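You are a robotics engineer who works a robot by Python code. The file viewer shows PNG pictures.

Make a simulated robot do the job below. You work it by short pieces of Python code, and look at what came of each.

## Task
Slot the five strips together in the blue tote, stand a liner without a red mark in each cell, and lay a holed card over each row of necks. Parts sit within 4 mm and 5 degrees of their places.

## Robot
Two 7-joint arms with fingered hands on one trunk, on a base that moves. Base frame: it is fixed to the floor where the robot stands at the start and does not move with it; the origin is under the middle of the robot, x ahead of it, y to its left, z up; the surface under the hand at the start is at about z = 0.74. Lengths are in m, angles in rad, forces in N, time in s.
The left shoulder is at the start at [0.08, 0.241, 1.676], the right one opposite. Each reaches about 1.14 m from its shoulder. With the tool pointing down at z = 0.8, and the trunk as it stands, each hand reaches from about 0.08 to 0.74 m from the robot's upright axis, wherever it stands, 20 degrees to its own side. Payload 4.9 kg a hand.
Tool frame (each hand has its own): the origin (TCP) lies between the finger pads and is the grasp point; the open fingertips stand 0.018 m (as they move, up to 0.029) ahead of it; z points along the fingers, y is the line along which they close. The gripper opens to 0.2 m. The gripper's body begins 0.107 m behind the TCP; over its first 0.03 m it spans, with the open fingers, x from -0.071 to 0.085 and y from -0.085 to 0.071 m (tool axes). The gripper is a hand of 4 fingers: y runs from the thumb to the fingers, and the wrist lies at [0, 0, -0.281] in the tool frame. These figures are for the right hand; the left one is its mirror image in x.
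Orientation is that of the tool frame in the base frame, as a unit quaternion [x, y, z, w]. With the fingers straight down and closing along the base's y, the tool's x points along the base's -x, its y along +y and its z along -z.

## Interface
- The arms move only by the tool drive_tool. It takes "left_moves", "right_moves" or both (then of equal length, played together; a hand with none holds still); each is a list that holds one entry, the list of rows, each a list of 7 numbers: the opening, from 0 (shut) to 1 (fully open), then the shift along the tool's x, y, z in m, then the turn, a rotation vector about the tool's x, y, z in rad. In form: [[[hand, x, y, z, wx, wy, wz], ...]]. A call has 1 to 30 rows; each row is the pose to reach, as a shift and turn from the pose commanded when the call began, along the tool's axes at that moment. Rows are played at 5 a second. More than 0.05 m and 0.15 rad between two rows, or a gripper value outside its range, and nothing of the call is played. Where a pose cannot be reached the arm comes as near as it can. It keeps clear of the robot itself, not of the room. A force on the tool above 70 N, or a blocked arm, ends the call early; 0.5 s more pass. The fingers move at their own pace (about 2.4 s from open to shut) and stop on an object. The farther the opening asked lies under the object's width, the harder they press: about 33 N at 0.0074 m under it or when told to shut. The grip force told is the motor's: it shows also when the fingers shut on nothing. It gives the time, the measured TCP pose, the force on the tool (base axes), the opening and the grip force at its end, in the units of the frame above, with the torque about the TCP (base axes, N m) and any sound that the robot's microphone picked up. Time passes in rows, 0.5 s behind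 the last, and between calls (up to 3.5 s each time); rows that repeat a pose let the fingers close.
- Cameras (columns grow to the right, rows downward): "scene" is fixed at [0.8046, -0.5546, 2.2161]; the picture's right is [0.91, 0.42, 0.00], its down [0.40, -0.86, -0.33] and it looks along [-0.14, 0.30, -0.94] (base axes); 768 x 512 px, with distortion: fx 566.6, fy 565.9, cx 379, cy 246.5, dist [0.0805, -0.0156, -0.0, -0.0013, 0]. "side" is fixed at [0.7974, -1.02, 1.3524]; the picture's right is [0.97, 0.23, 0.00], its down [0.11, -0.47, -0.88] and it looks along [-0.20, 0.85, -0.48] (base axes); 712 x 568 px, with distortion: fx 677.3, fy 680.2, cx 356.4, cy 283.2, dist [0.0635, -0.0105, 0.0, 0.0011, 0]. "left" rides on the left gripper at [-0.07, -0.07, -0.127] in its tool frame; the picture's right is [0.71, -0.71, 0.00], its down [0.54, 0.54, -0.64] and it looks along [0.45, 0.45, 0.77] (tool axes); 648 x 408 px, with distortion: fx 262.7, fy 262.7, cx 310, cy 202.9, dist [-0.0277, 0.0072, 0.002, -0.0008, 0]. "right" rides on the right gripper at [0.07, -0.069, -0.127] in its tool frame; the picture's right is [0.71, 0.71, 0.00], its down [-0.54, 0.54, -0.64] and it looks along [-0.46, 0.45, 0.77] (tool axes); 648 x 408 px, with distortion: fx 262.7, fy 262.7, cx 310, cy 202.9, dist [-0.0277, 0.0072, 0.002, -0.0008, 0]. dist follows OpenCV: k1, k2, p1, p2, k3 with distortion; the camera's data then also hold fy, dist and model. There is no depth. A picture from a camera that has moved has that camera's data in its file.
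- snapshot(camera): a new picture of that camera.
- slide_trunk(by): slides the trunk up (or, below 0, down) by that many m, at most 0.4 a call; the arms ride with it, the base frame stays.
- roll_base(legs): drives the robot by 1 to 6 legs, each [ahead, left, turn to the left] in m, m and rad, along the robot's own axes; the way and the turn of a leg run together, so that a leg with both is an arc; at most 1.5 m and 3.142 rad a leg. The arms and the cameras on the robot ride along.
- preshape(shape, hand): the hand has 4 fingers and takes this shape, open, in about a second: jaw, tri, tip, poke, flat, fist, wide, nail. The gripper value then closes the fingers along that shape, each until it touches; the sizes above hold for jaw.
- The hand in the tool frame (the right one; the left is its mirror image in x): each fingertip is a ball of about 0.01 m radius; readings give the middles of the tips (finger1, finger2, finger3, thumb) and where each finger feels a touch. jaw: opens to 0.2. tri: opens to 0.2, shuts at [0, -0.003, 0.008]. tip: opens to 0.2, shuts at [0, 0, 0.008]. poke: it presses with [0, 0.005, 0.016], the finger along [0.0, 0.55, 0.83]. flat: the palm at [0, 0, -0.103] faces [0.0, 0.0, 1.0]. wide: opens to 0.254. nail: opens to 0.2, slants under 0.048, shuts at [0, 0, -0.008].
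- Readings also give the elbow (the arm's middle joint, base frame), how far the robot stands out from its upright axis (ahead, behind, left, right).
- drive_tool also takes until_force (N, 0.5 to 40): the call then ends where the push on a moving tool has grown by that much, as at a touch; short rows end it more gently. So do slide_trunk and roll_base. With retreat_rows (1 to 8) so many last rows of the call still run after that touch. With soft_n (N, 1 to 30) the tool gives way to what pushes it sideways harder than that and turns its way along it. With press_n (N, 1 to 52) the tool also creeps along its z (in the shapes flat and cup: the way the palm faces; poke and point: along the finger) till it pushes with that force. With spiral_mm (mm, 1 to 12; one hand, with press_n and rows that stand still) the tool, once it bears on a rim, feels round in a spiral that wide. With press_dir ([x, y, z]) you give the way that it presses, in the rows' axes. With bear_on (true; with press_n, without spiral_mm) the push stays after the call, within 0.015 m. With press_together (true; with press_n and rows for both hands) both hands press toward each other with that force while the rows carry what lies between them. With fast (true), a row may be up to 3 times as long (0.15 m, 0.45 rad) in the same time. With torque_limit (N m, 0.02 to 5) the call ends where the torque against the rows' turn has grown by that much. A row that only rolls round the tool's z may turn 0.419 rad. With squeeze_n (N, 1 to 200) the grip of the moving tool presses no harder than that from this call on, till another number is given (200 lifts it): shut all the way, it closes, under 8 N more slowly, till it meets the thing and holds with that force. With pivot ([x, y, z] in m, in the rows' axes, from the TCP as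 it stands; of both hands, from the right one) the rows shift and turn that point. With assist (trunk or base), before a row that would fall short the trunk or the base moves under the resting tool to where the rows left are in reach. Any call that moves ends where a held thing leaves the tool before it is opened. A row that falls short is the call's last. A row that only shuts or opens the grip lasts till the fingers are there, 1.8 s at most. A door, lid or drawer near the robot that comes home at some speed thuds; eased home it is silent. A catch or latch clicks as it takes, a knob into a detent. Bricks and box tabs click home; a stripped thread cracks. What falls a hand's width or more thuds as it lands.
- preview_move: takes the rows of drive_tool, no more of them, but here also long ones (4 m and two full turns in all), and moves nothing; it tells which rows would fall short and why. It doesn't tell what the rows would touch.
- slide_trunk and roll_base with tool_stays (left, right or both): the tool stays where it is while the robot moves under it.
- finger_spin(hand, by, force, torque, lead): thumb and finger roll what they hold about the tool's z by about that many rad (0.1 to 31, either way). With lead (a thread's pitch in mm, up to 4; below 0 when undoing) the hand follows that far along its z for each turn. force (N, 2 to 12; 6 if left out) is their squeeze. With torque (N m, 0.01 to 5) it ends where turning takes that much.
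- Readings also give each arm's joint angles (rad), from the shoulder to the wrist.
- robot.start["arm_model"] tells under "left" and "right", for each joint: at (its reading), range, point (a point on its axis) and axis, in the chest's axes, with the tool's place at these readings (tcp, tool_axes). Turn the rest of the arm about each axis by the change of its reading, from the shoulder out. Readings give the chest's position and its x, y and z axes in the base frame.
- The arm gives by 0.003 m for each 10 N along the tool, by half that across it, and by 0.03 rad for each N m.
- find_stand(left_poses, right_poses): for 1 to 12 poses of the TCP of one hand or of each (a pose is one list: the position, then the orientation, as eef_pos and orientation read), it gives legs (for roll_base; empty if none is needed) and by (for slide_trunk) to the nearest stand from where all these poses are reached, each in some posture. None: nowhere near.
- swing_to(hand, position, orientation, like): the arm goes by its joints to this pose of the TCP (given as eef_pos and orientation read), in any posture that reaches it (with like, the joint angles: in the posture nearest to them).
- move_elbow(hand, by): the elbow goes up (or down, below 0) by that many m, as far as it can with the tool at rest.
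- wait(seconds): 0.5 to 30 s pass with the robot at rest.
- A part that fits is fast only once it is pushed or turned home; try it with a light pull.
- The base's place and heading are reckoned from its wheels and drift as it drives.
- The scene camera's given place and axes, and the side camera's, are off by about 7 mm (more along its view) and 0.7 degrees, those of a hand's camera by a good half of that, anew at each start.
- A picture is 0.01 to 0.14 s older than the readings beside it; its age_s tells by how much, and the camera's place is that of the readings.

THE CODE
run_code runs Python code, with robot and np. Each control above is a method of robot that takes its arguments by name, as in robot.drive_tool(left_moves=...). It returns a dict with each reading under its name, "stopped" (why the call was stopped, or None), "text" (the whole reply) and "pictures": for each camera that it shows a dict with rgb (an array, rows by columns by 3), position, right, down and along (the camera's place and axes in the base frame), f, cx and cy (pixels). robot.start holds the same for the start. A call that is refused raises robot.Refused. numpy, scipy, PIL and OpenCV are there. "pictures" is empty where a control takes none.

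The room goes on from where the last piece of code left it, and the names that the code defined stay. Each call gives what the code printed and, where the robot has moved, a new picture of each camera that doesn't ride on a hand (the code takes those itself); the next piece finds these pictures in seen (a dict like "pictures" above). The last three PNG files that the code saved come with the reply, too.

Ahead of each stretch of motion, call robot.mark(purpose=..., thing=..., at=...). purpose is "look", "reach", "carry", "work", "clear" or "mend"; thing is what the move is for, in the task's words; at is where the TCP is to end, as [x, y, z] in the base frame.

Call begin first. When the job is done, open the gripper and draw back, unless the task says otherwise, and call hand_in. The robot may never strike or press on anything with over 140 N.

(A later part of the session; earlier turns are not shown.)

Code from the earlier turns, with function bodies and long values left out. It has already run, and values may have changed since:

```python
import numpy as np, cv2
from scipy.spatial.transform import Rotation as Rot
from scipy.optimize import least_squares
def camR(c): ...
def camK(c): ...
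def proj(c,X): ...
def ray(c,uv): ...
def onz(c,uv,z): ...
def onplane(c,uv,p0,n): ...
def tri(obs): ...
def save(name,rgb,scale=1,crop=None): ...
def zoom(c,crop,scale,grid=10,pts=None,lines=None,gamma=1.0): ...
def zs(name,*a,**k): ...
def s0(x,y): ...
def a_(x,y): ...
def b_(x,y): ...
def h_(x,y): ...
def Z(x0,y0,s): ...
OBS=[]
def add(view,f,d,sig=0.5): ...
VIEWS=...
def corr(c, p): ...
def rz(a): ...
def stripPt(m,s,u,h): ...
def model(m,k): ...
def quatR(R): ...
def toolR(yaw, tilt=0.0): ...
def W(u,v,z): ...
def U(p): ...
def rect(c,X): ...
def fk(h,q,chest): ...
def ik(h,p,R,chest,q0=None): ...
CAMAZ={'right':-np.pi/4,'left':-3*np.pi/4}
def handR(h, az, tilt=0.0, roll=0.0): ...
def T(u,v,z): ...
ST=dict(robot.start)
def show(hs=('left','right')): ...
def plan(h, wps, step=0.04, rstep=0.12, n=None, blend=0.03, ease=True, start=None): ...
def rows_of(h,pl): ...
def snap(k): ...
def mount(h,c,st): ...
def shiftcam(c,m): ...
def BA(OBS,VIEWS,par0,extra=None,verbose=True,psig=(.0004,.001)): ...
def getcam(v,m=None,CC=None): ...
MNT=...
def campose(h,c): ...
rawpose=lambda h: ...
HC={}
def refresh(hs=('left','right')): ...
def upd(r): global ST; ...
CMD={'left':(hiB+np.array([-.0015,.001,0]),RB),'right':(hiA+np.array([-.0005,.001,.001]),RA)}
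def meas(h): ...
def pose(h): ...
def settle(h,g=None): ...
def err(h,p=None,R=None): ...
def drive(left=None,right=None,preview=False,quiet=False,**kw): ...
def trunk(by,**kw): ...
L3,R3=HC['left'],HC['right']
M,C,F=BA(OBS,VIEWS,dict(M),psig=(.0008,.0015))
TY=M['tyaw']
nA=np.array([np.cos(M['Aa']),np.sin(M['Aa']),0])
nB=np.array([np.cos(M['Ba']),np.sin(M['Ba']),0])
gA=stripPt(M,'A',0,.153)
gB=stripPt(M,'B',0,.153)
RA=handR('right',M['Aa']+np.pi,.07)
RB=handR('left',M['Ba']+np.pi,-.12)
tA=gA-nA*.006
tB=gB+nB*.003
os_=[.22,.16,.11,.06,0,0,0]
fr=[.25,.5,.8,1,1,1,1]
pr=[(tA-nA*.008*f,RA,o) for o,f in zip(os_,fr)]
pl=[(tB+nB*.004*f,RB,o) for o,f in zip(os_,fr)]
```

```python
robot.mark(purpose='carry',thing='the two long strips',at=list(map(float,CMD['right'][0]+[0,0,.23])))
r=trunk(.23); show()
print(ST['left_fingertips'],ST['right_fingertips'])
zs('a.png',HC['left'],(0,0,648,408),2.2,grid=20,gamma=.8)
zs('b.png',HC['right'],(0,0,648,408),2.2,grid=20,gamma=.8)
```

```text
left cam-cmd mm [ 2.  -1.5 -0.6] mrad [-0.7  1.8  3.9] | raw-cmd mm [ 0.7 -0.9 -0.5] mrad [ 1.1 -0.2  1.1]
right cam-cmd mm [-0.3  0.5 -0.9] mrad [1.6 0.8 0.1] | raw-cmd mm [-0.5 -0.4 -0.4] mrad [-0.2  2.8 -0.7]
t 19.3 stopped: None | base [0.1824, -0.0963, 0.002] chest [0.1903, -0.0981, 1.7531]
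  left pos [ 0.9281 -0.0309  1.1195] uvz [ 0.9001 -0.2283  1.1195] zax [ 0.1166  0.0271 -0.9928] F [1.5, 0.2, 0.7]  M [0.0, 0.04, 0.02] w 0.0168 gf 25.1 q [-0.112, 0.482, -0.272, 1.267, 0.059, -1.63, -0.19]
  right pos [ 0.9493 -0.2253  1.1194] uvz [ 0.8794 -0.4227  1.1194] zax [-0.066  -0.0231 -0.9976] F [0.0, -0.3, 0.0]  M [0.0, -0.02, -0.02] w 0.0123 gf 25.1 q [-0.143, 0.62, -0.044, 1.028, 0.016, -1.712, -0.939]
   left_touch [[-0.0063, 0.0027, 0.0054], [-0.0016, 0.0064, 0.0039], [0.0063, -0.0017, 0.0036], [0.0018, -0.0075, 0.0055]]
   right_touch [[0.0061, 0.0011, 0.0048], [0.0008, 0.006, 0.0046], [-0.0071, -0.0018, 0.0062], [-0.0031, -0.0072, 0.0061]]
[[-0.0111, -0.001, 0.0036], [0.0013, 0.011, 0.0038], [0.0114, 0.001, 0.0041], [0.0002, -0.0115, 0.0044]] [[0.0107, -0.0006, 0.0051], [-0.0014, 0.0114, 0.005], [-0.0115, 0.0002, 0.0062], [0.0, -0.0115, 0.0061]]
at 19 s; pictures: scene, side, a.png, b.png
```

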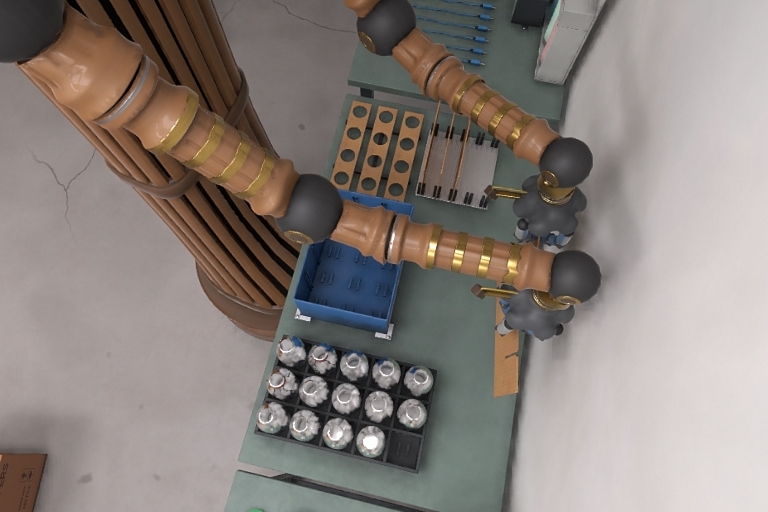

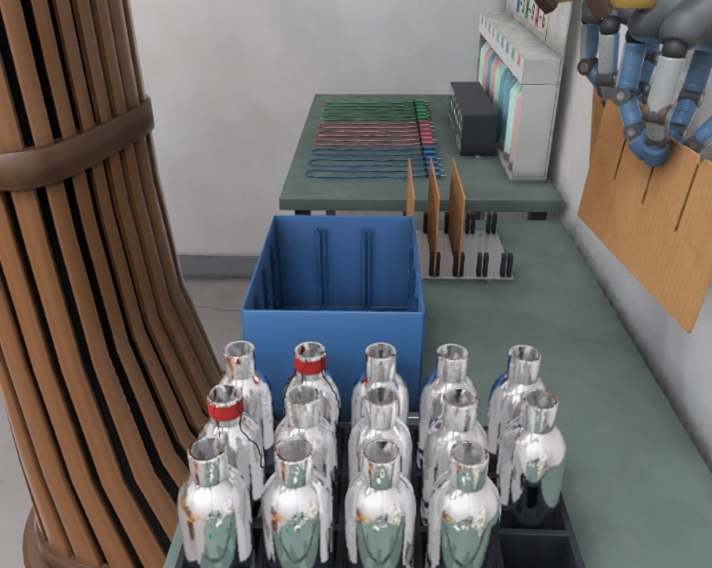

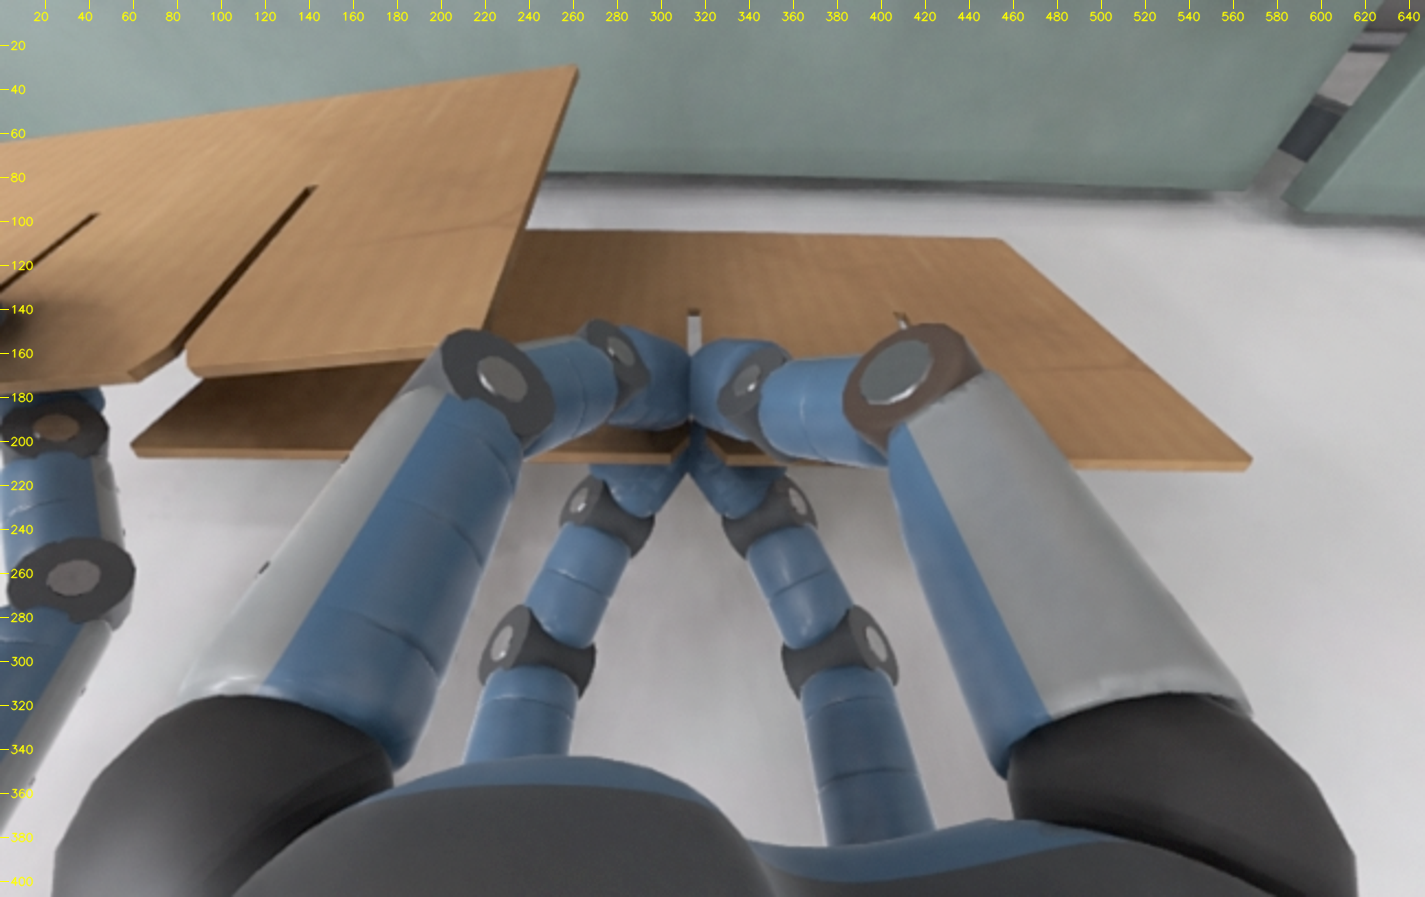

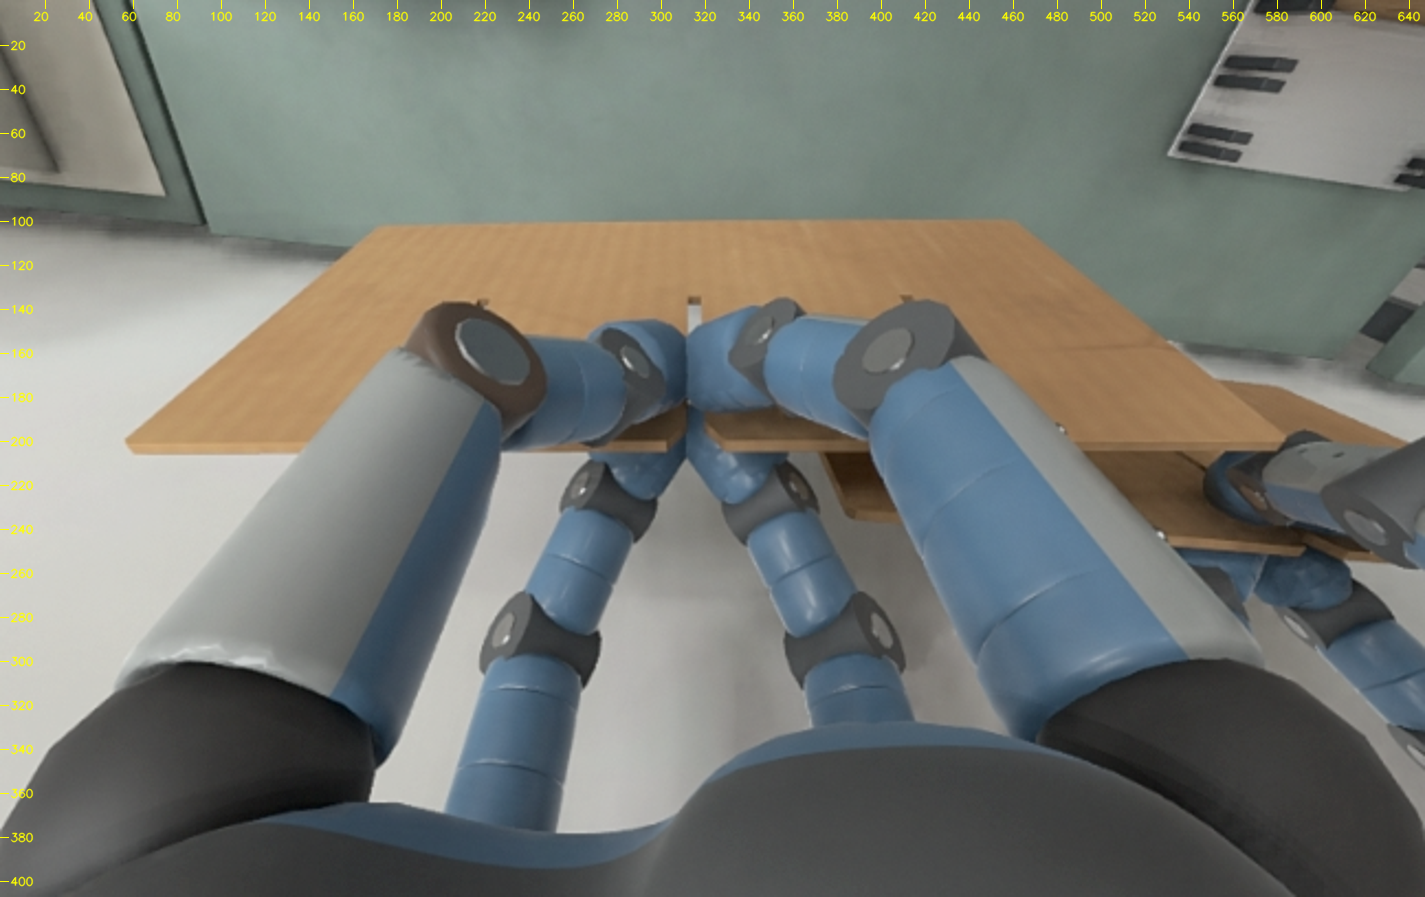

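```python
from scipy.ndimage import map_coordinates, gaussian_filter, gaussian_filter1d
def edge_search(img,p,nrm,rng=3,chan=None,sign=0,minmag=3):
    t=np.arange(-rng-1.5,rng+1.51,.25); tan=np.array([-nrm[1],nrm[0]])
    pts=p[None,None]+t[:,None,None]*nrm+np.array([-1,0,1])[None,:,None]*tan
    if pts.min()<0 or pts[...,0].max()>img.shape[1]-1 or pts[...,1].max()>img.shape[0]-1: return None
    v=np.stack([map_coordinates(img[...,k],[pts[...,1],pts[...,0]],order=1).mean(1) for k in range(3)],1)
    g=gaussian_filter1d(v,2,axis=0,order=1)*4
    if chan is None: m=np.linalg.norm(g,axis=1)
    else: m=g@np.asarray(chan,float); m=m*sign if sign else np.abs(m)
    ok=np.abs(t)<=rng; i=np.argmax(np.where(ok,m,-1e9))
    if m[i]<minmag or not(m[i]>=m[i-1] and m[i]>=m[i+1]): return None
    den=m[i-1]-2*m[i]+m[i+1]; d=.5*(m[i-1]-m[i+1])/den if den else 0
    return t[i]+d*.25,m[i],v[max(i-10,0)],v[min(i+10,len(t)-1)]
def isorange(c): return c[0]>c[2]*1.35 and c[0]>c[1]*1.1 and c[0]>50
def toolcam(h,c):
    # the hand camera in the tool frame, with the mount correction
    d=dict(c); d['position']=MNT[h][0]; d['right'],d['down'],d['along']=MNT[h][1]
    return corr(d,C[h])
def stripbase(h):
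    c=np.array([np.cos(CAMAZ[h]),np.sin(CAMAZ[h]),0]); n=-c; up=np.array([0,0,-1.]); return np.c_[n,np.cross(up,n),up]
DIM=dict(L=.1486,H=.1615,t=.0015,S=.111)
def fit_strip(h,c,L,x0=None,freeL=False,extra=None,name=None,rngs=(8,4,2,2),use=None):
    tcam=toolcam(h,c); img=c['rgb'].astype(float); B=stripbase(h); t=DIM['t']
    x=np.r_[np.zeros(6),L,DIM['H']] if x0 is None else x0.copy()
    def toT(x,P): return np.array([0,0,-.008])+(x[:3]+np.atleast_2d(P)@Rot.from_rotvec(x[3:6]).as_matrix().T)@B.T
    def segs(x):
        L,H=x[6],x[7]
        return [([-t,-L,-H],[-t,L,-H]),([-t,L,-H],[-t,L,0]),([t,L,0],[t,-L,0]),([-t,-L,0],[-t,-L,-H])]
    cen=lambda x: proj(tcam,toT(x,[0,0,-.08]))[0]
    for rng in rngs:
        E=[]
        for k,(a,b) in enumerate(segs(x)):
            a,b=np.array(a),np.array(b)
            for s in np.linspace(.03,.97,45):
                p,q=proj(tcam,toT(x,[a+s*(b-a),a+(s+.01)*(b-a)])); d=(q-p)/np.linalg.norm(q-p); nr=np.array([-d[1],d[0]])
                if nr@(p-cen(x))<0: nr=-nr
                e=edge_search(img,p,nr,rng,chan=[1,0,-1],sign=-1,minmag=6)
                if e is None or not isorange(e[2]) or isorange(e[3]): continue
                e2=edge_search(img,p+nr*e[0],nr,1.0)
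                pp=p+nr*(e[0]+(e2[0] if e2 else 0))
                if use and not use(k,pp): continue
                E.append((k,s,pp,nr))
        def res(x):
            S=np.array(segs(x)); k=np.array([e[0] for e in E]); s=np.array([e[1] for e in E])[:,None]
            P=proj(tcam,toT(x,S[k,0]+s*(S[k,1]-S[k,0])))
            r=((P-np.array([e[2] for e in E]))*np.array([e[3] for e in E])).sum(1)/.3
            return np.r_[r,(x[6]-L)/(.003 if freeL else .00002),(x[7]-DIM['H'])/(.003 if freeL else .0002),x[0]/(.0002 if freeL else .002)]
        r=least_squares(res,x,loss='cauchy',f_scale=1.5,x_scale=[.001]*3+[.01]*3+[.001]*2); x=r.x
    print(h,'strip n,l,up mm',np.round(x[:3]*1e3,2),'rot mrad',np.round(x[3:6]*1e3,1),'L,H',np.round(x[6:]*1e3,2),'n',[sum(e[0]==k for e in E) for k in range(4)],'med',round(np.median(np.abs(r.fun))*.3,2))
    if name:
        zs(name,c,(40,60,610,240),2.5,grid=20,pts=[e[2] for e in E],lines=[proj(tcam,toT(x,np.linspace(a,b,12))) for a,b in segs(x)])
    return dict(x=x,p=toT(x,[0,0,0])[0],R=B@Rot.from_rotvec(x[3:6]).as_matrix(),L=x[6],H=x[7])
gR=fit_strip('right',HC['right'],DIM['L'],freeL=True,name='a.png')
gL=fit_strip('left',HC['left'],DIM['L'],freeL=True,name='b.png')
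gR=fit_strip('right',HC['right'],DIM['L']); gL=fit_strip('left',HC['left'],DIM['L'])
```

```text
right strip n,l,up mm [-0.03  1.29  5.29] rot mrad [15.4  0.   8. ] L,H [151.31 165.42] n [45, 39, 17, 45] med 0.06
left strip n,l,up mm [-0.01  2.72  5.61] rot mrad [  4.4  -0.1 -13.5] L,H [148.69 163.33] n [35, 45, 23, 3] med 0.04
right strip n,l,up mm [-1.66  1.2   7.2 ] rot mrad [15.5  0.4  8. ] L,H [148.6  162.19] n [45, 39, 17, 45] med 0.06
left strip n,l,up mm [-0.06  2.97  5.66] rot mrad [  2.7   1.4 -14.8] L,H [148.6  162.54] n [35, 45, 23, 3] med 0.05
at 19 s; pictures: a.png, b.png
```

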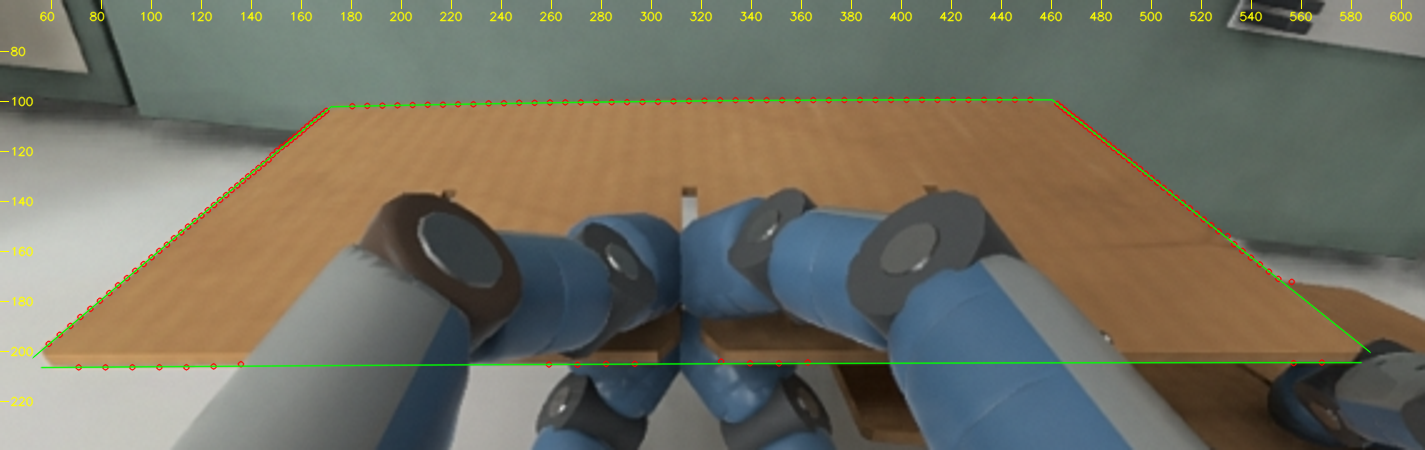

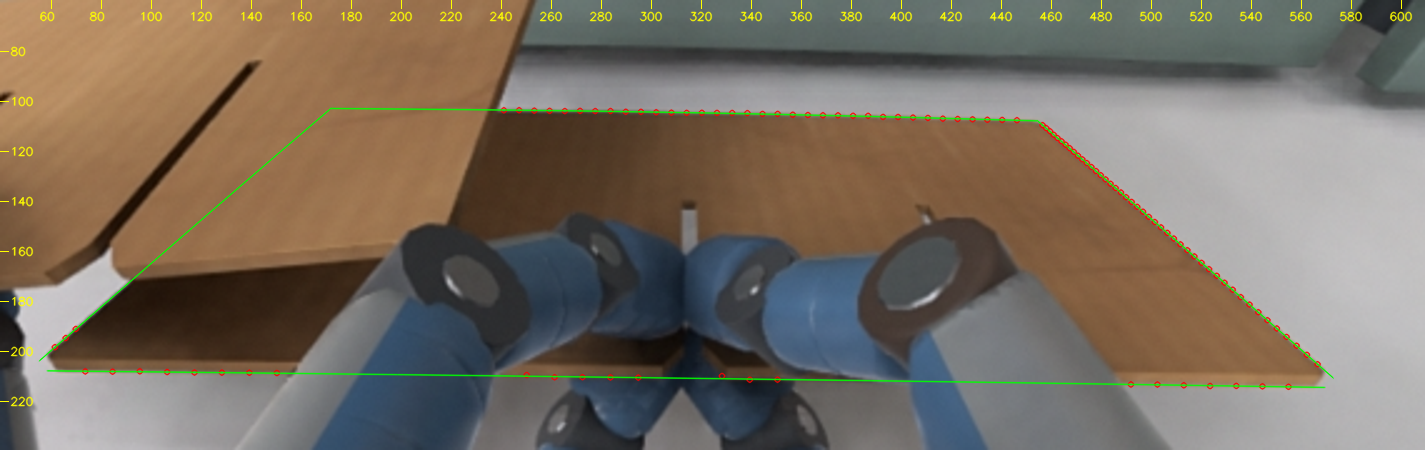

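```python
DIM['t']=.002
gR=fit_strip('right',HC['right'],DIM['L'],x0=gR['x'],freeL=True); gL=fit_strip('left',HC['left'],DIM['L'],x0=gL['x'],freeL=True)
gR=fit_strip('right',HC['right'],DIM['L'],x0=gR['x']); gL=fit_strip('left',HC['left'],DIM['L'],x0=gL['x'])
PITCH=.0755
def tool_for(g,ptop,Rs):
    R=Rs@g['R'].T; return ptop-R@g['p'],R
pT,RT=tool_for(gR,T(PITCH/2,0,M['tz']+.010+DIM['H']),rz(TY))
p0,R0_=pose('right')
pr=plan('right',[(p0+W(-.06,0,0),R0_,0),(pT+W(.04,0,.02),RT,0),(pT,RT,0)],step=.035)
print(len(pr),pT,drive(right=pr,preview=True)[:200])
robot.mark(purpose='carry',thing='first long strip',at=list(map(float,pT)))
r=drive(right=pr); show('right')
gR=fit_strip('right',HC['right'],DIM['L'],x0=gR['x'])
zs('b.png',HC['right'],(0,0,648,260),2.2,grid=20,gamma=.7)
```

```text
right strip n,l,up mm [-0.03  1.31  4.76] rot mrad [15.3 -0.1  7.9] L,H [150.51 163.45] n [45, 39, 16, 45] med 0.06
left strip n,l,up mm [0.01 2.67 5.01] rot mrad [  4.4  -0.1 -13.5] L,H [147.95 161.36] n [35, 45, 23, 3] med 0.04
right strip n,l,up mm [-1.21  1.28  6.16] rot mrad [15.3 -0.3  7.9] L,H [148.6  161.45] n [45, 39, 16, 45] med 0.07
left strip n,l,up mm [0.44 2.88 4.53] rot mrad [  3.1   1.1 -14.4] L,H [148.6  161.56] n [35, 45, 23, 3] med 0.05
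13 [ 0.5992 -0.1698  1.0721] every row is in reach
right fingertips at the last pose, as now bent (base frame): [[0.588, -0.164, 1.068], [0.605, -0.161, 1.068], [0.607, -0.176, 1.067], [0.592, -0.18, 1.067]]
right cam-cmd mm [-1.6 -0.5 -0.9] mrad [1.3 1.3 2.7] | raw-cmd mm [-2.5  0.6  0.6] mrad [-0.1  1.1  0.5]
t 23.2 stopped: None | base [0.1824, -0.0963, 0.002] chest [0.188, -0.0969, 1.7528]
  right pos [ 0.5992 -0.1698  1.0721] uvz [ 0.5492 -0.2938  1.0721] zax [ 0.0029 -0.015  -0.9999] F [0.8, -0.2, 0.1]  M [0.02, 0.01, 0.02] w 0.0117 gf 24.9 q [-0.291, -0.183, -0.157, 1.967, -0.044, -1.789, -0.553]
   left_touch [[-0.0062, 0.0016, 0.0046], [-0.0014, 0.0065, 0.0043], [0.0067, -0.0009, 0.0047], [0.0029, -0.0072, 0.0045]]
   right_touch [[0.0057, 0.0007, 0.005], [0.0009, 0.0057, 0.0052], [-0.0067, -0.003, 0.0062], [-0.0034, -0.0088, 0.0061]]
right strip n,l,up mm [-1.68  0.4   5.92] rot mrad [ 30.2  -6.4 -10.1] L,H [148.6  161.41] n [45, 13, 16, 45] med 0.1
at 23 s; pictures: scene, side, b.png
```

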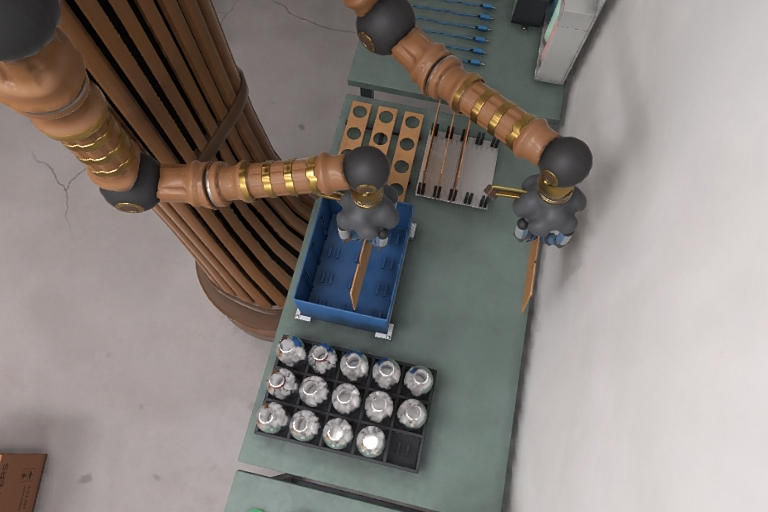

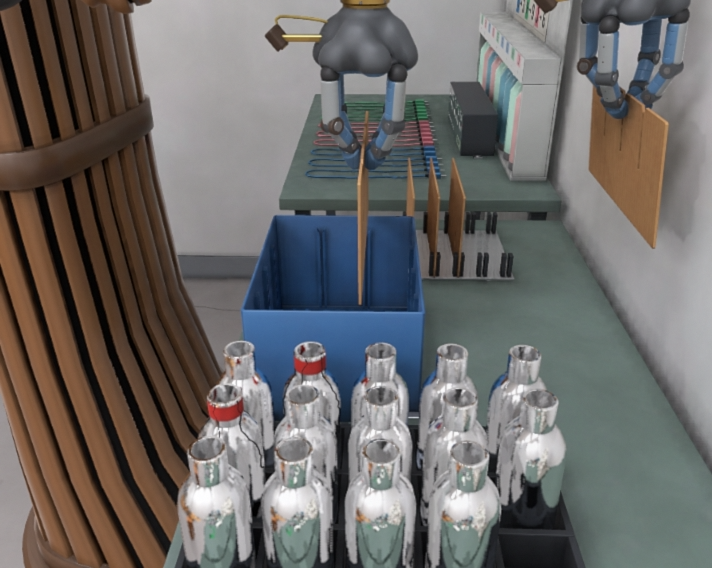

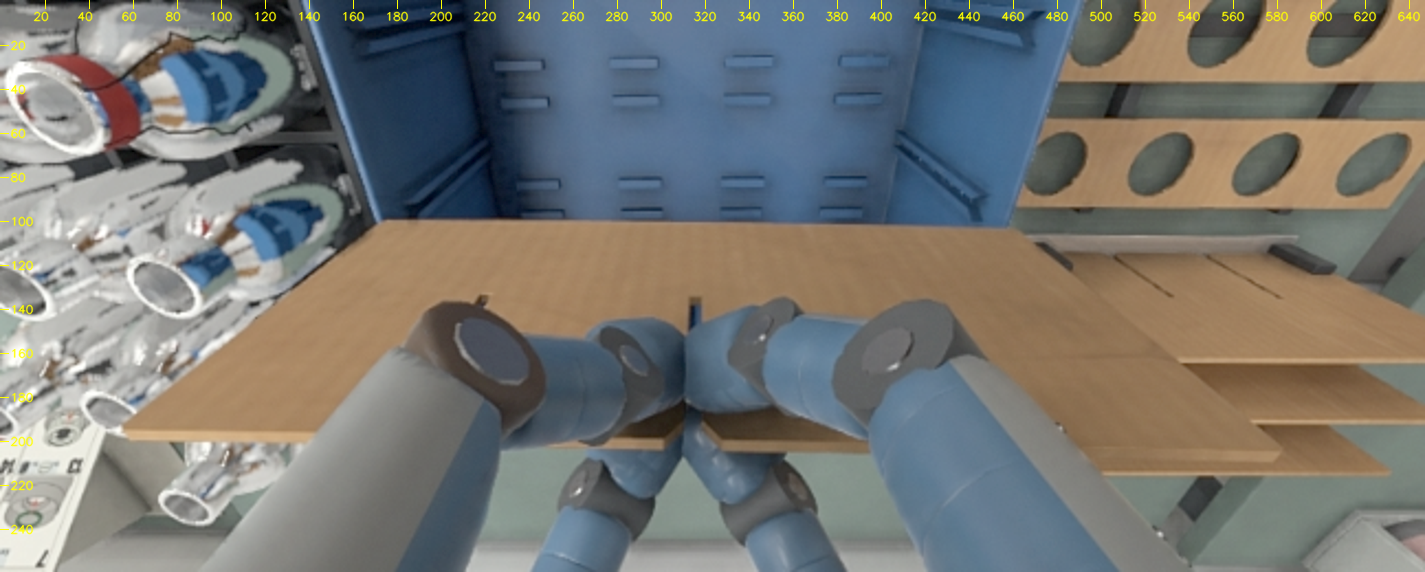

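```python
R4=HC['right']; SD4=seen['side']; SC4=seen['scene']
zs('a.png',R4,(135,0,315,125),7.5,grid=10,gamma=.7)
zs('b.png',R4,(320,0,500,125),7.5,grid=10,gamma=.7)
zs('c.png',SD4,(300,100,430,325),6,grid=10,gamma=.7)
```

```text
at 23 s; pictures: a.png, b.png, c.png
```

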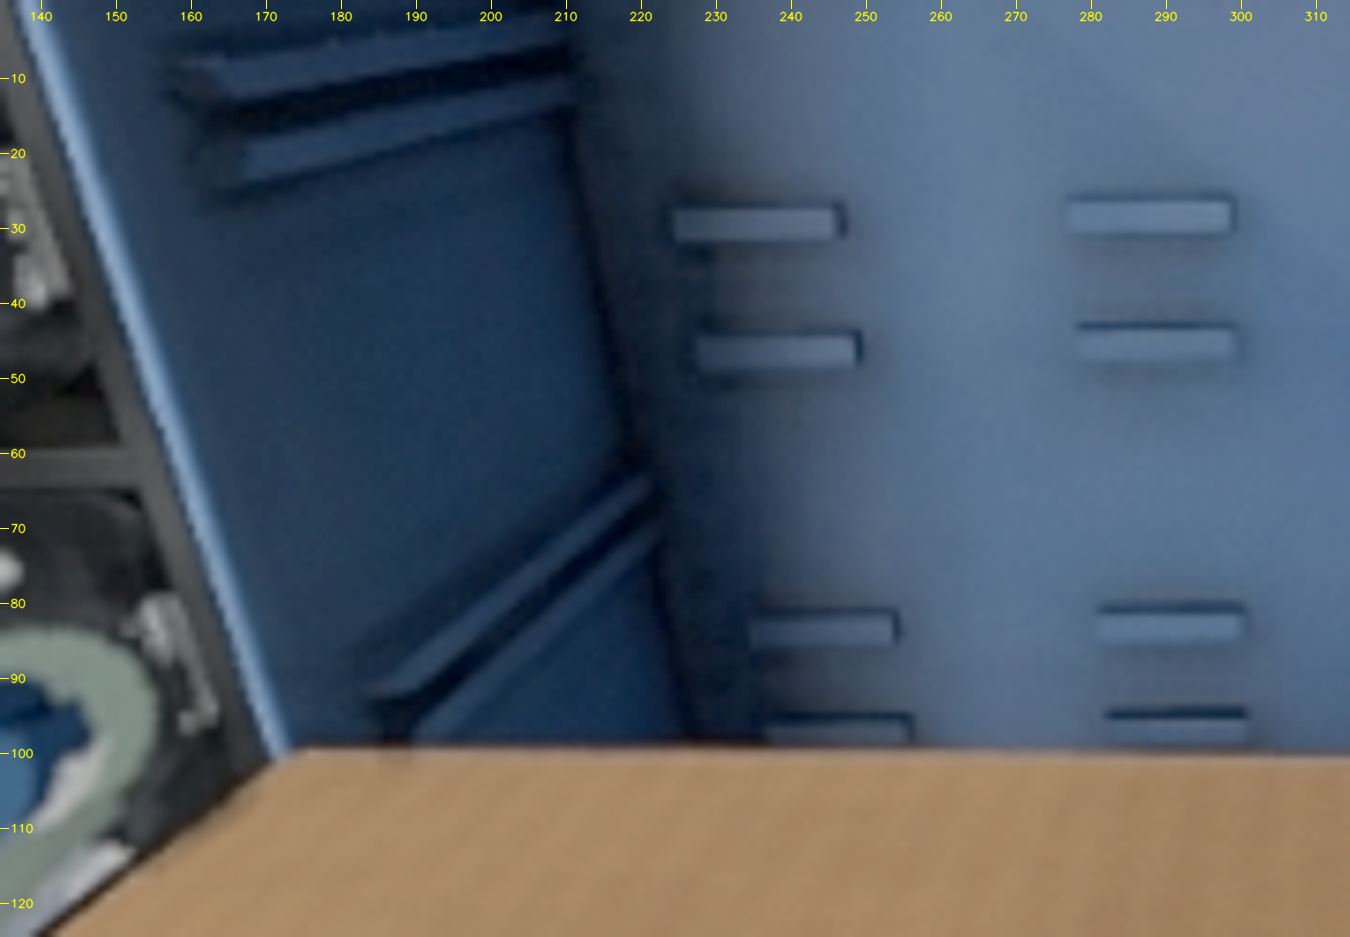

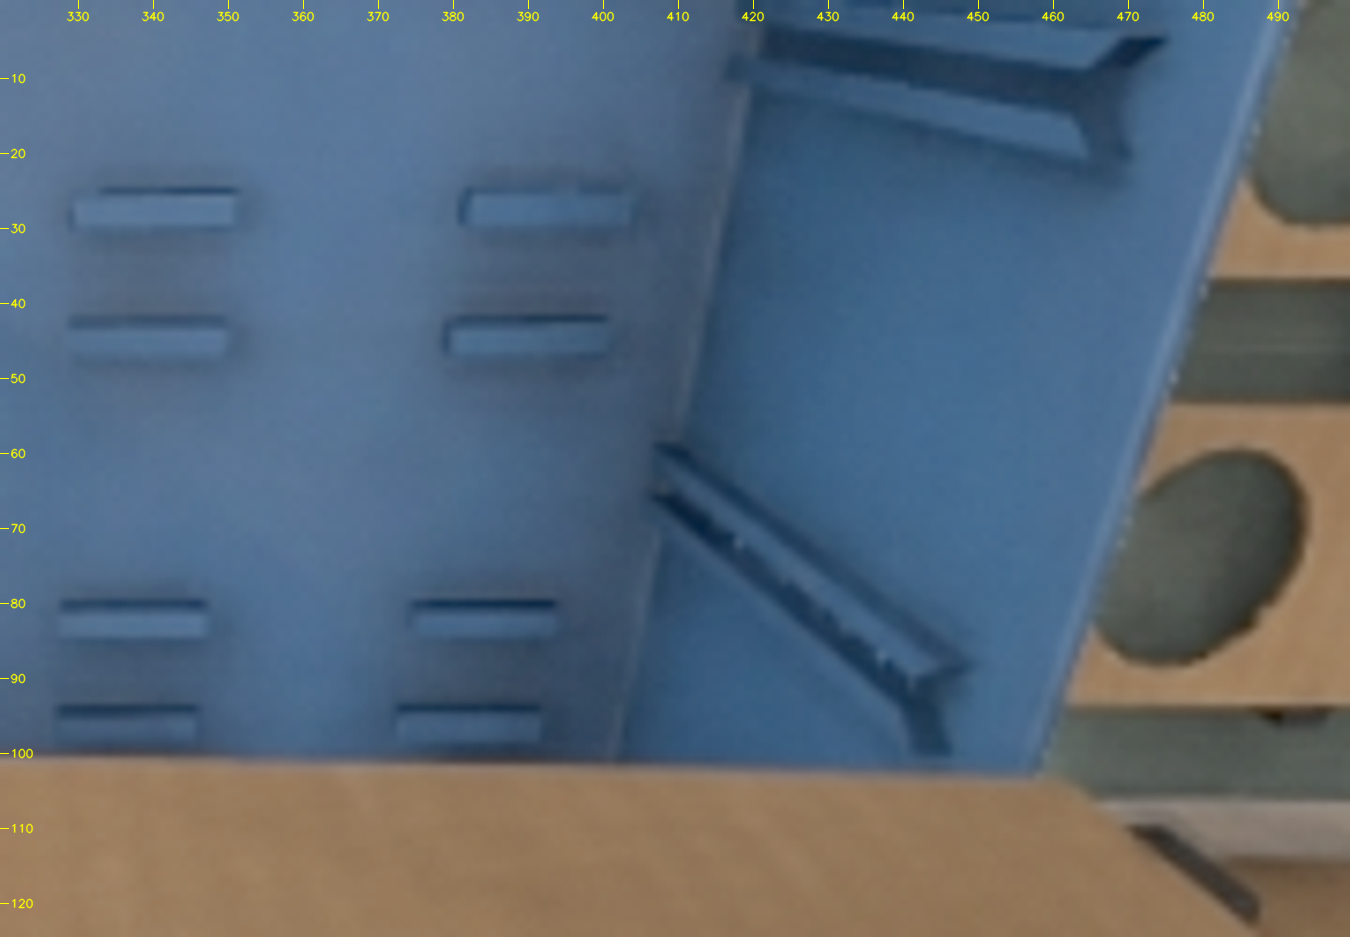

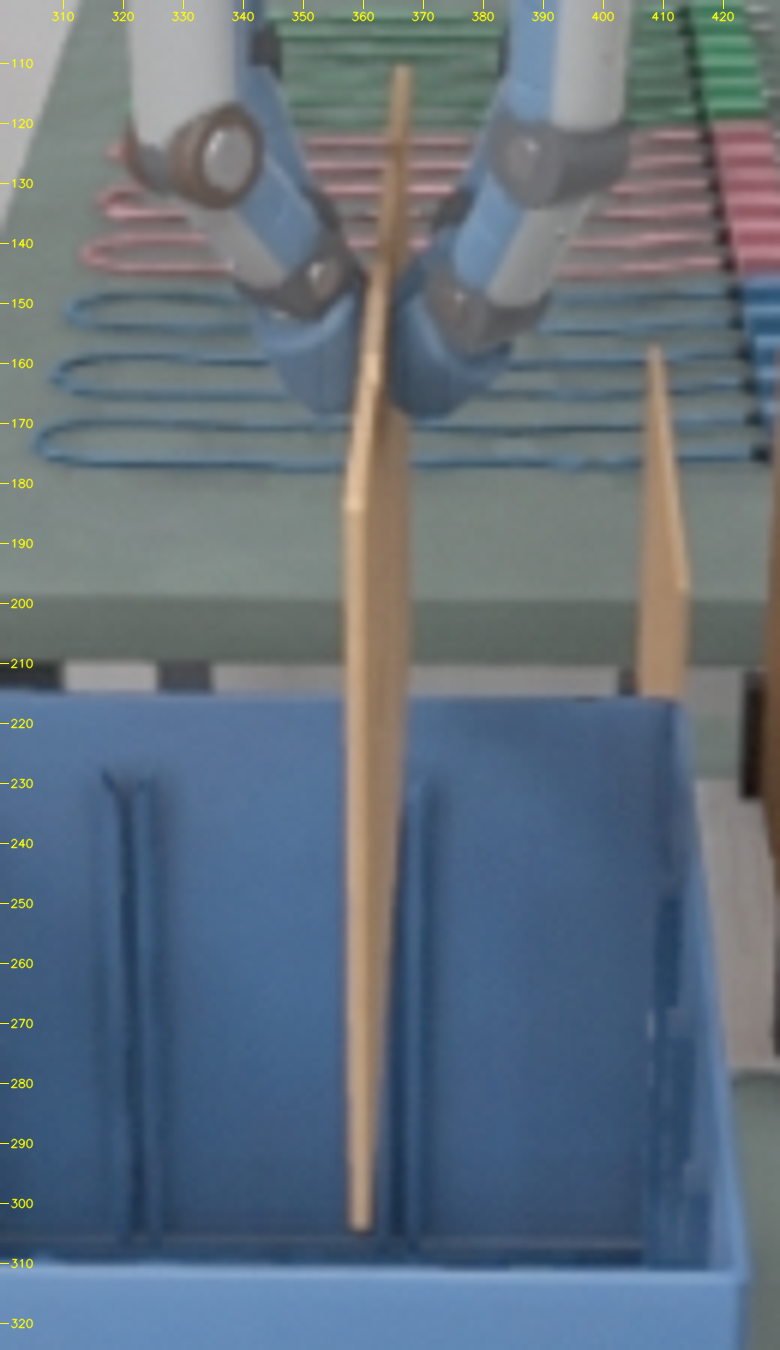

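```python
zs('a.png',SC4,(285,180,425,345),7.5,grid=10,gamma=.7)
zs('b.png',R4,(470,0,648,230),5,grid=10,gamma=.8)
zs('c.png',R4,(0,0,200,250),5,grid=10,gamma=.9)
```

```text
at 23 s; pictures: a.png, b.png, c.png
```

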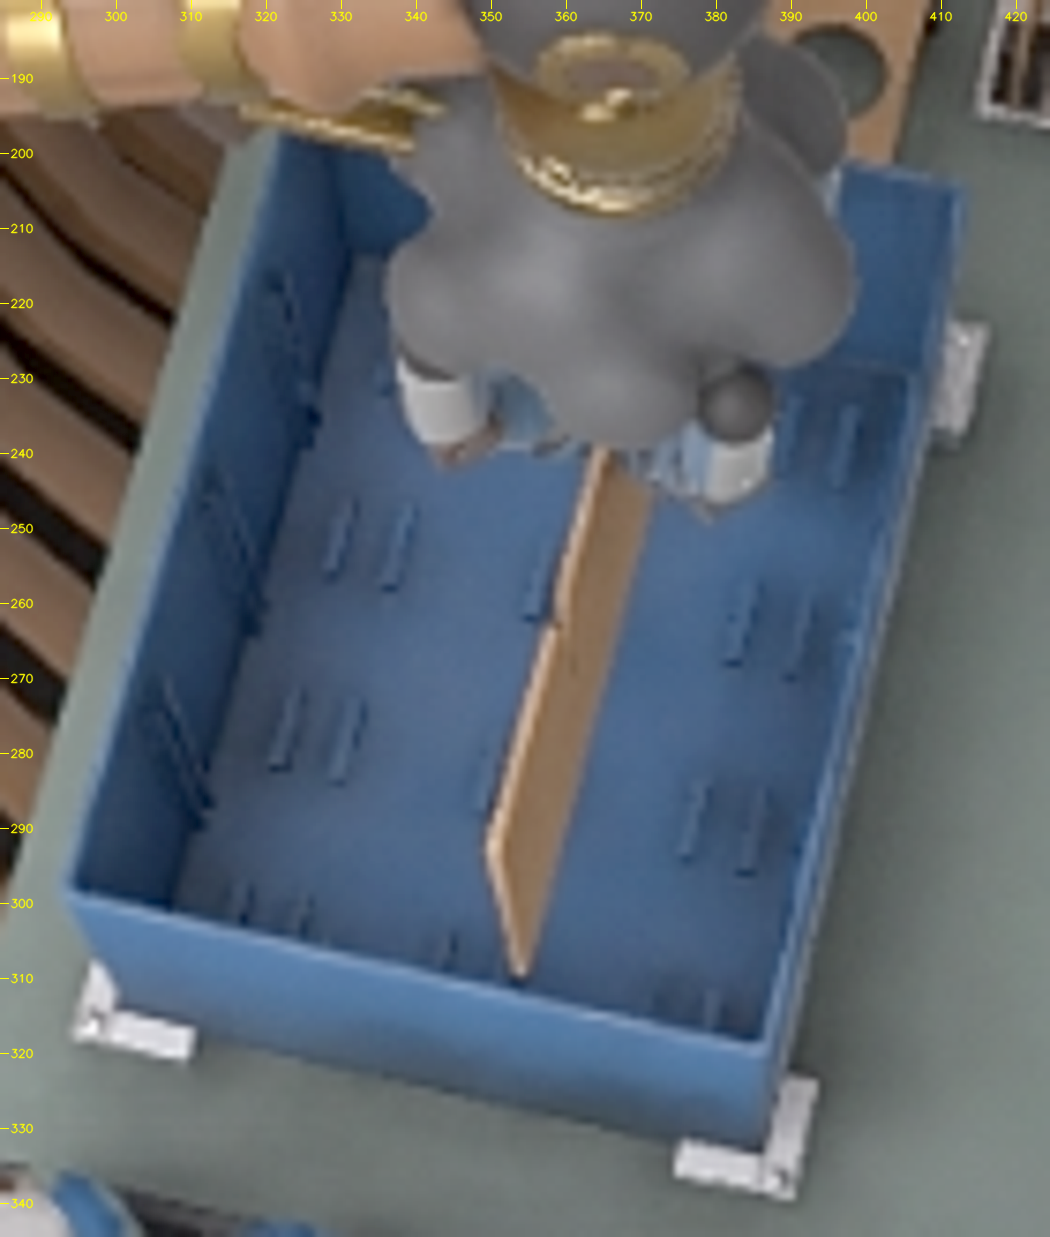

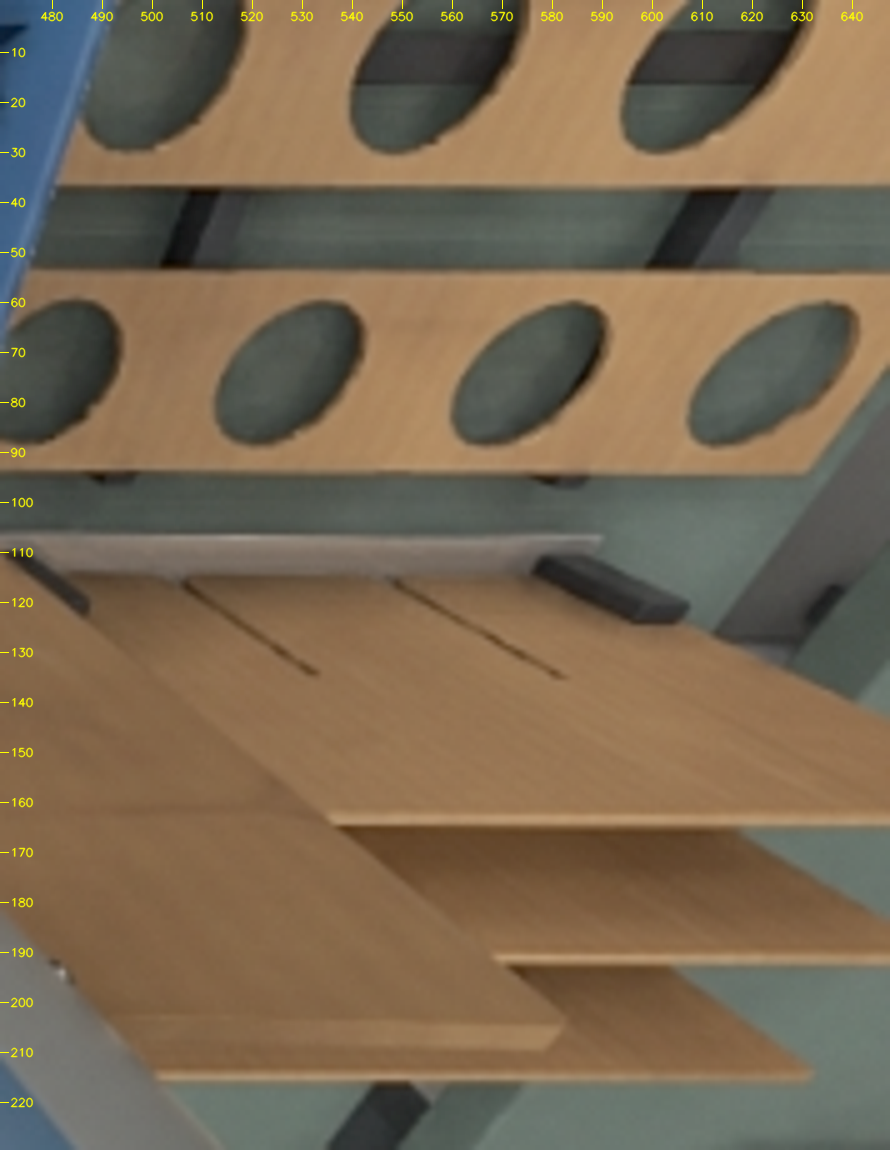

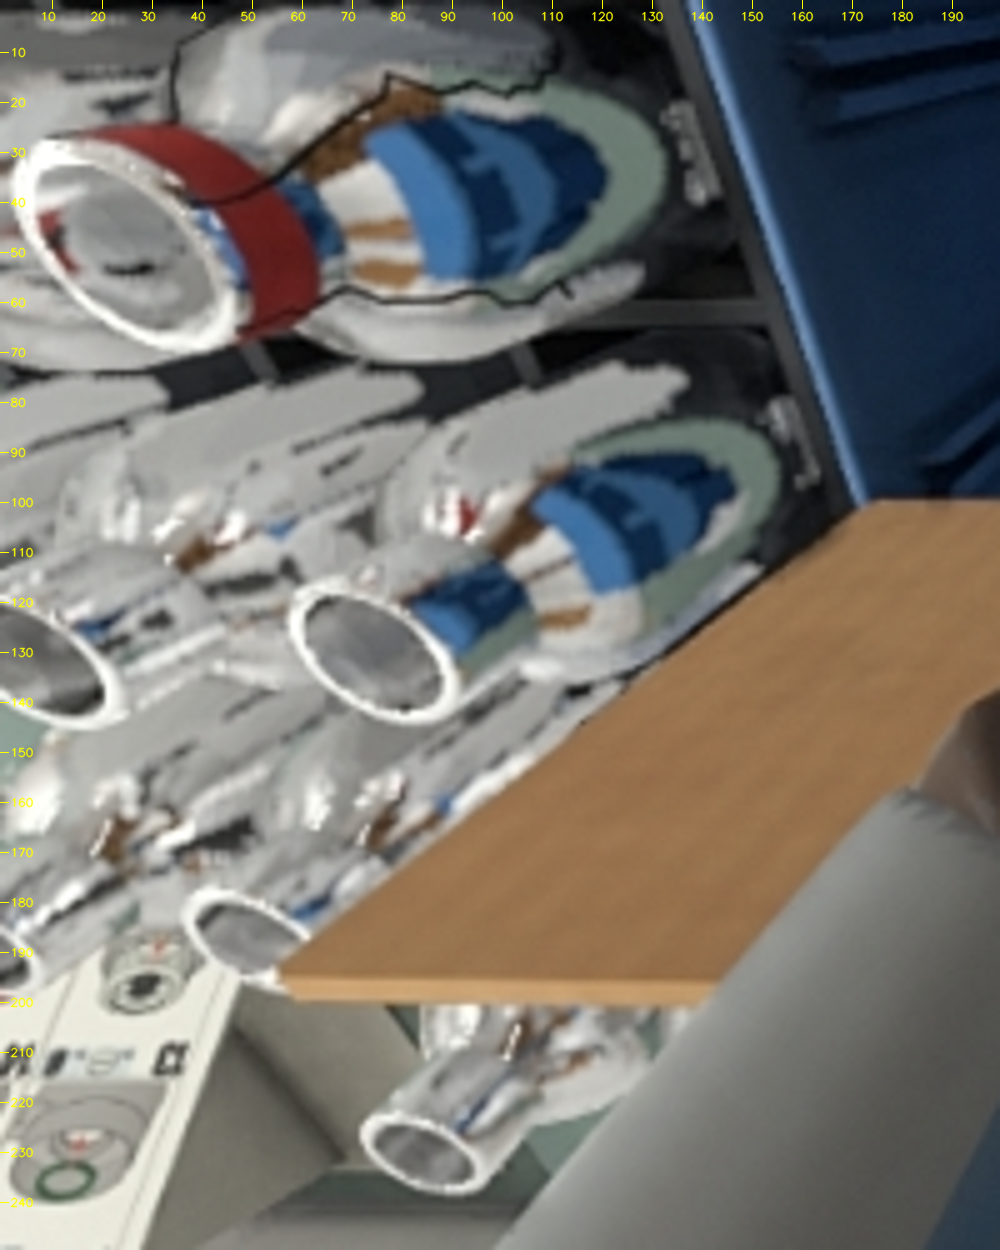

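```python
VIEWS['R4']=dict(c=R4,kind='right')
def ribs(view,f,d,sig=.5):
    add(view,f,{'r%d%d%s'%k:v for k,v in d.items()},sig)
ribs('R4',Z(135,0,7.5),{(1,0,'a'):(756,224),(1,1,'a'):(1149,217),(1,0,'b'):(776,353),(1,1,'b'):(1155,344),(2,0,'a'):(822,632),(2,1,'a'):(1168,628)},.3)
ribs('R4',Z(320,0,7.5),{(1,2,'a'):(155,213),(1,3,'a'):(549,211),(1,2,'b'):(148,342),(1,3,'b'):(529,340),(2,2,'a'):(134,624),(2,3,'a'):(484,622)},.3)
ribs('L1',Z(275,0,5),{(1,1,'b'):(703,290),(1,1,'a'):(752,335),(1,2,'b'):(530,502),(1,2,'a'):(580,539),(1,3,'b'):(388,679),(1,3,'a'):(434,709),(0,1,'b'):(866,435),(0,1,'a'):(911,475),(0,2,'b'):(691,622),(0,2,'a'):(736,654),(0,3,'b'):(545,779),(0,3,'a'):(587,805)},.6)
ribs('R0',Z(290,30,5),{(0,1,'a'):(645,394),(0,1,'b'):(602,445),(0,2,'a'):(782,499),(0,2,'b'):(738,545),(1,1,'a'):(501,556),(1,1,'b'):(463,598),(1,2,'a'):(636,644),(1,2,'b'):(596,687),(1,3,'a'):(757,727),(1,3,'b'):(719,764),(2,1,'a'):(376,696),(2,1,'b'):(343,733),(2,2,'a'):(507,772),(2,2,'b'):(471,807),(2,3,'a'):(626,846),(2,3,'b'):(591,877)},.7)
add('SC',Z(285,180,7.5),{'T_nl':(64,892),'H_mbn':(520,978),'H_mtn':(494,850),'br_nl':(72,1038)},.4)
add('SD',Z(300,100,6),{'H_mbn':(359,1229),'H_mtn':(353,508),'H_mtf':(402,66)},.4)
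add('R4',Z(470,0,5),{'h21':(290,372),'h22':(530,374),'h23':(773,374),'c2_fr':(806,473),'s2_f':(812,1074),'H_ftf':(565,1021),'H_btf':(549,1050)},.5)
add('R4',Z(0,0,5),{'n12':(125,244),'n22':(375,651),'n42':(423,1152),'H_ftn':(277,975),'H_btn':(292,998)},.5)
add('R4',Z(135,0,7.5),{'H_fbn':(296,747)},.4); add('R4',Z(320,0,7.5),{'H_fbf':(1044,775)},.4)
LINES=[]
def linepts(view,a,b,chan,sign,ss,cond=None,rng=2.5,inside=None):
    c=getcam(view); img=c['rgb'].astype(float); A,B=model(M,a),model(M,b); out=[]
    cen=proj(c,T(0,0,M['tz']))[0] if inside is None else proj(c,inside)[0]
    for s in ss:
        p,q=proj(c,[A+s*(B-A),A+(s+.01)*(B-A)]); d=(q-p)/np.linalg.norm(q-p); nr=np.array([-d[1],d[0]])
        if nr@(p-cen)<0: nr=-nr
        e=edge_search(img,p,nr,rng,chan=chan,sign=sign,minmag=6)
        if e is None or (cond and not cond(e[2],e[3])): continue
        out.append((p+nr*e[0],e[0]))
    return out
isblue=lambda c: c[2]>c[0]*1.45 and c[2]>c[1]*1.15
DBG={}
for v,edges in {'R4':[('T_nl','T_nr'),('T_fl','T_fr')],'R0':[('T_nr','T_fr'),('T_fl','T_fr')],'L1':[('T_fl','T_fr'),('T_nl','T_fl')],'L0':[('T_fl','T_fr'),('T_nl','T_fl')],'SC':[('T_fl','T_fr'),('T_nl','T_fl')],'SD':[('T_fl','T_fr'),('T_nl','T_fl'),('T_nr','T_fr')]}.items():
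    for a,b in edges:
        o=linepts(v,a,b,[-1,0,1],-1,np.linspace(.03,.97,24),cond=lambda i,o: isblue(i) and not isblue(o))
        print(v,a,b,len(o),np.round([x[1] for x in o],1))
        LINES+=[(v,a,b,x[0],.6) for x in o]
```

```text
R4 T_nl T_nr 8 [2.6 2.5 2.4 2.3 2.4 2.3 2.4 2.3]
R4 T_fl T_fr 9 [0.9 0.7 0.9 0.9 0.9 0.7 0.5 0.8 0.5]
R0 T_nr T_fr 19 [ 0.3  0.2  0.3  0.1  0.   0.1  0.1  0.3  0.3  0.3  0.3  0.1  0.3  0.2  0.4 -1.6 -0.8  1.1  0.4]
R0 T_fl T_fr 11 [0.4 0.4 0.5 0.5 0.5 0.5 0.4 0.7 0.5 0.5 0.5]
L1 T_fl T_fr 24 [0.6 0.5 0.5 0.6 0.3 0.2 0.2 0.1 0.2 0.4 0.2 0.4 0.2 0.2 0.4 0.3 0.5 0.4 0.3 0.4 0.5 0.4 0.5 0.3]
L1 T_nl T_fl 14 [0.8 0.6 0.6 0.1 0.5 0.4 0.5 0.5 0.3 0.5 0.3 0.5 0.2 0.2]
L0 T_fl T_fr 20 [1.3 0.7 0.7 0.5 0.5 0.5 0.7 0.7 0.8 0.7 0.6 0.6 0.6 0.6 0.7 0.7 0.7 0.5 0.6 0.5]
L0 T_nl T_fl 7 [0.2 0.7 0.6 0.6 0.5 0.7 0.4]
SC T_fl T_fr 24 [ 0.3  0.3  0.1 -1.4 -1.6  0.4  0.1  0.1  0.2  0.2  0.2  0.   0.2  0.3  0.3  0.1  0.2  0.2  0.2  0.2  0.2  0.2  0.1  0.1]
SC T_nl T_fl 20 [0.9 0.9 0.8 0.7 0.7 0.8 0.7 0.6 0.6 0.7 0.5 0.6 0.7 0.8 0.4 0.5 0.7 0.4 0.5 0.5]
SD T_fl T_fr 21 [0.4 0.4 0.4 0.7 0.8 0.7 0.6 0.4 0.5 0.8 0.6 0.5 0.4 0.4 0.4 0.4 0.4 2.2 0.6 0.7 0.6]
SD T_nl T_fl 24 [1.4 1.5 1.4 1.4 1.3 1.4 1.4 1.3 1.3 1.2 1.2 1.1 1.1 1.  0.9 1.  0.9 0.9 0.9 0.9 0.9 0.9 0.8 0.5]
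SD T_nr T_fr 24 [ 0.2  0.1  0.1  0.1 -0.   0.1  0.1  0.1  0.   0.1  0.1  0.2  0.3  0.3  0.3  0.3  0.3  0.4  0.4  0.4  0.4  0.5  0.5  0.3]
at 23 s; pictures: none, as the robot has not moved
```

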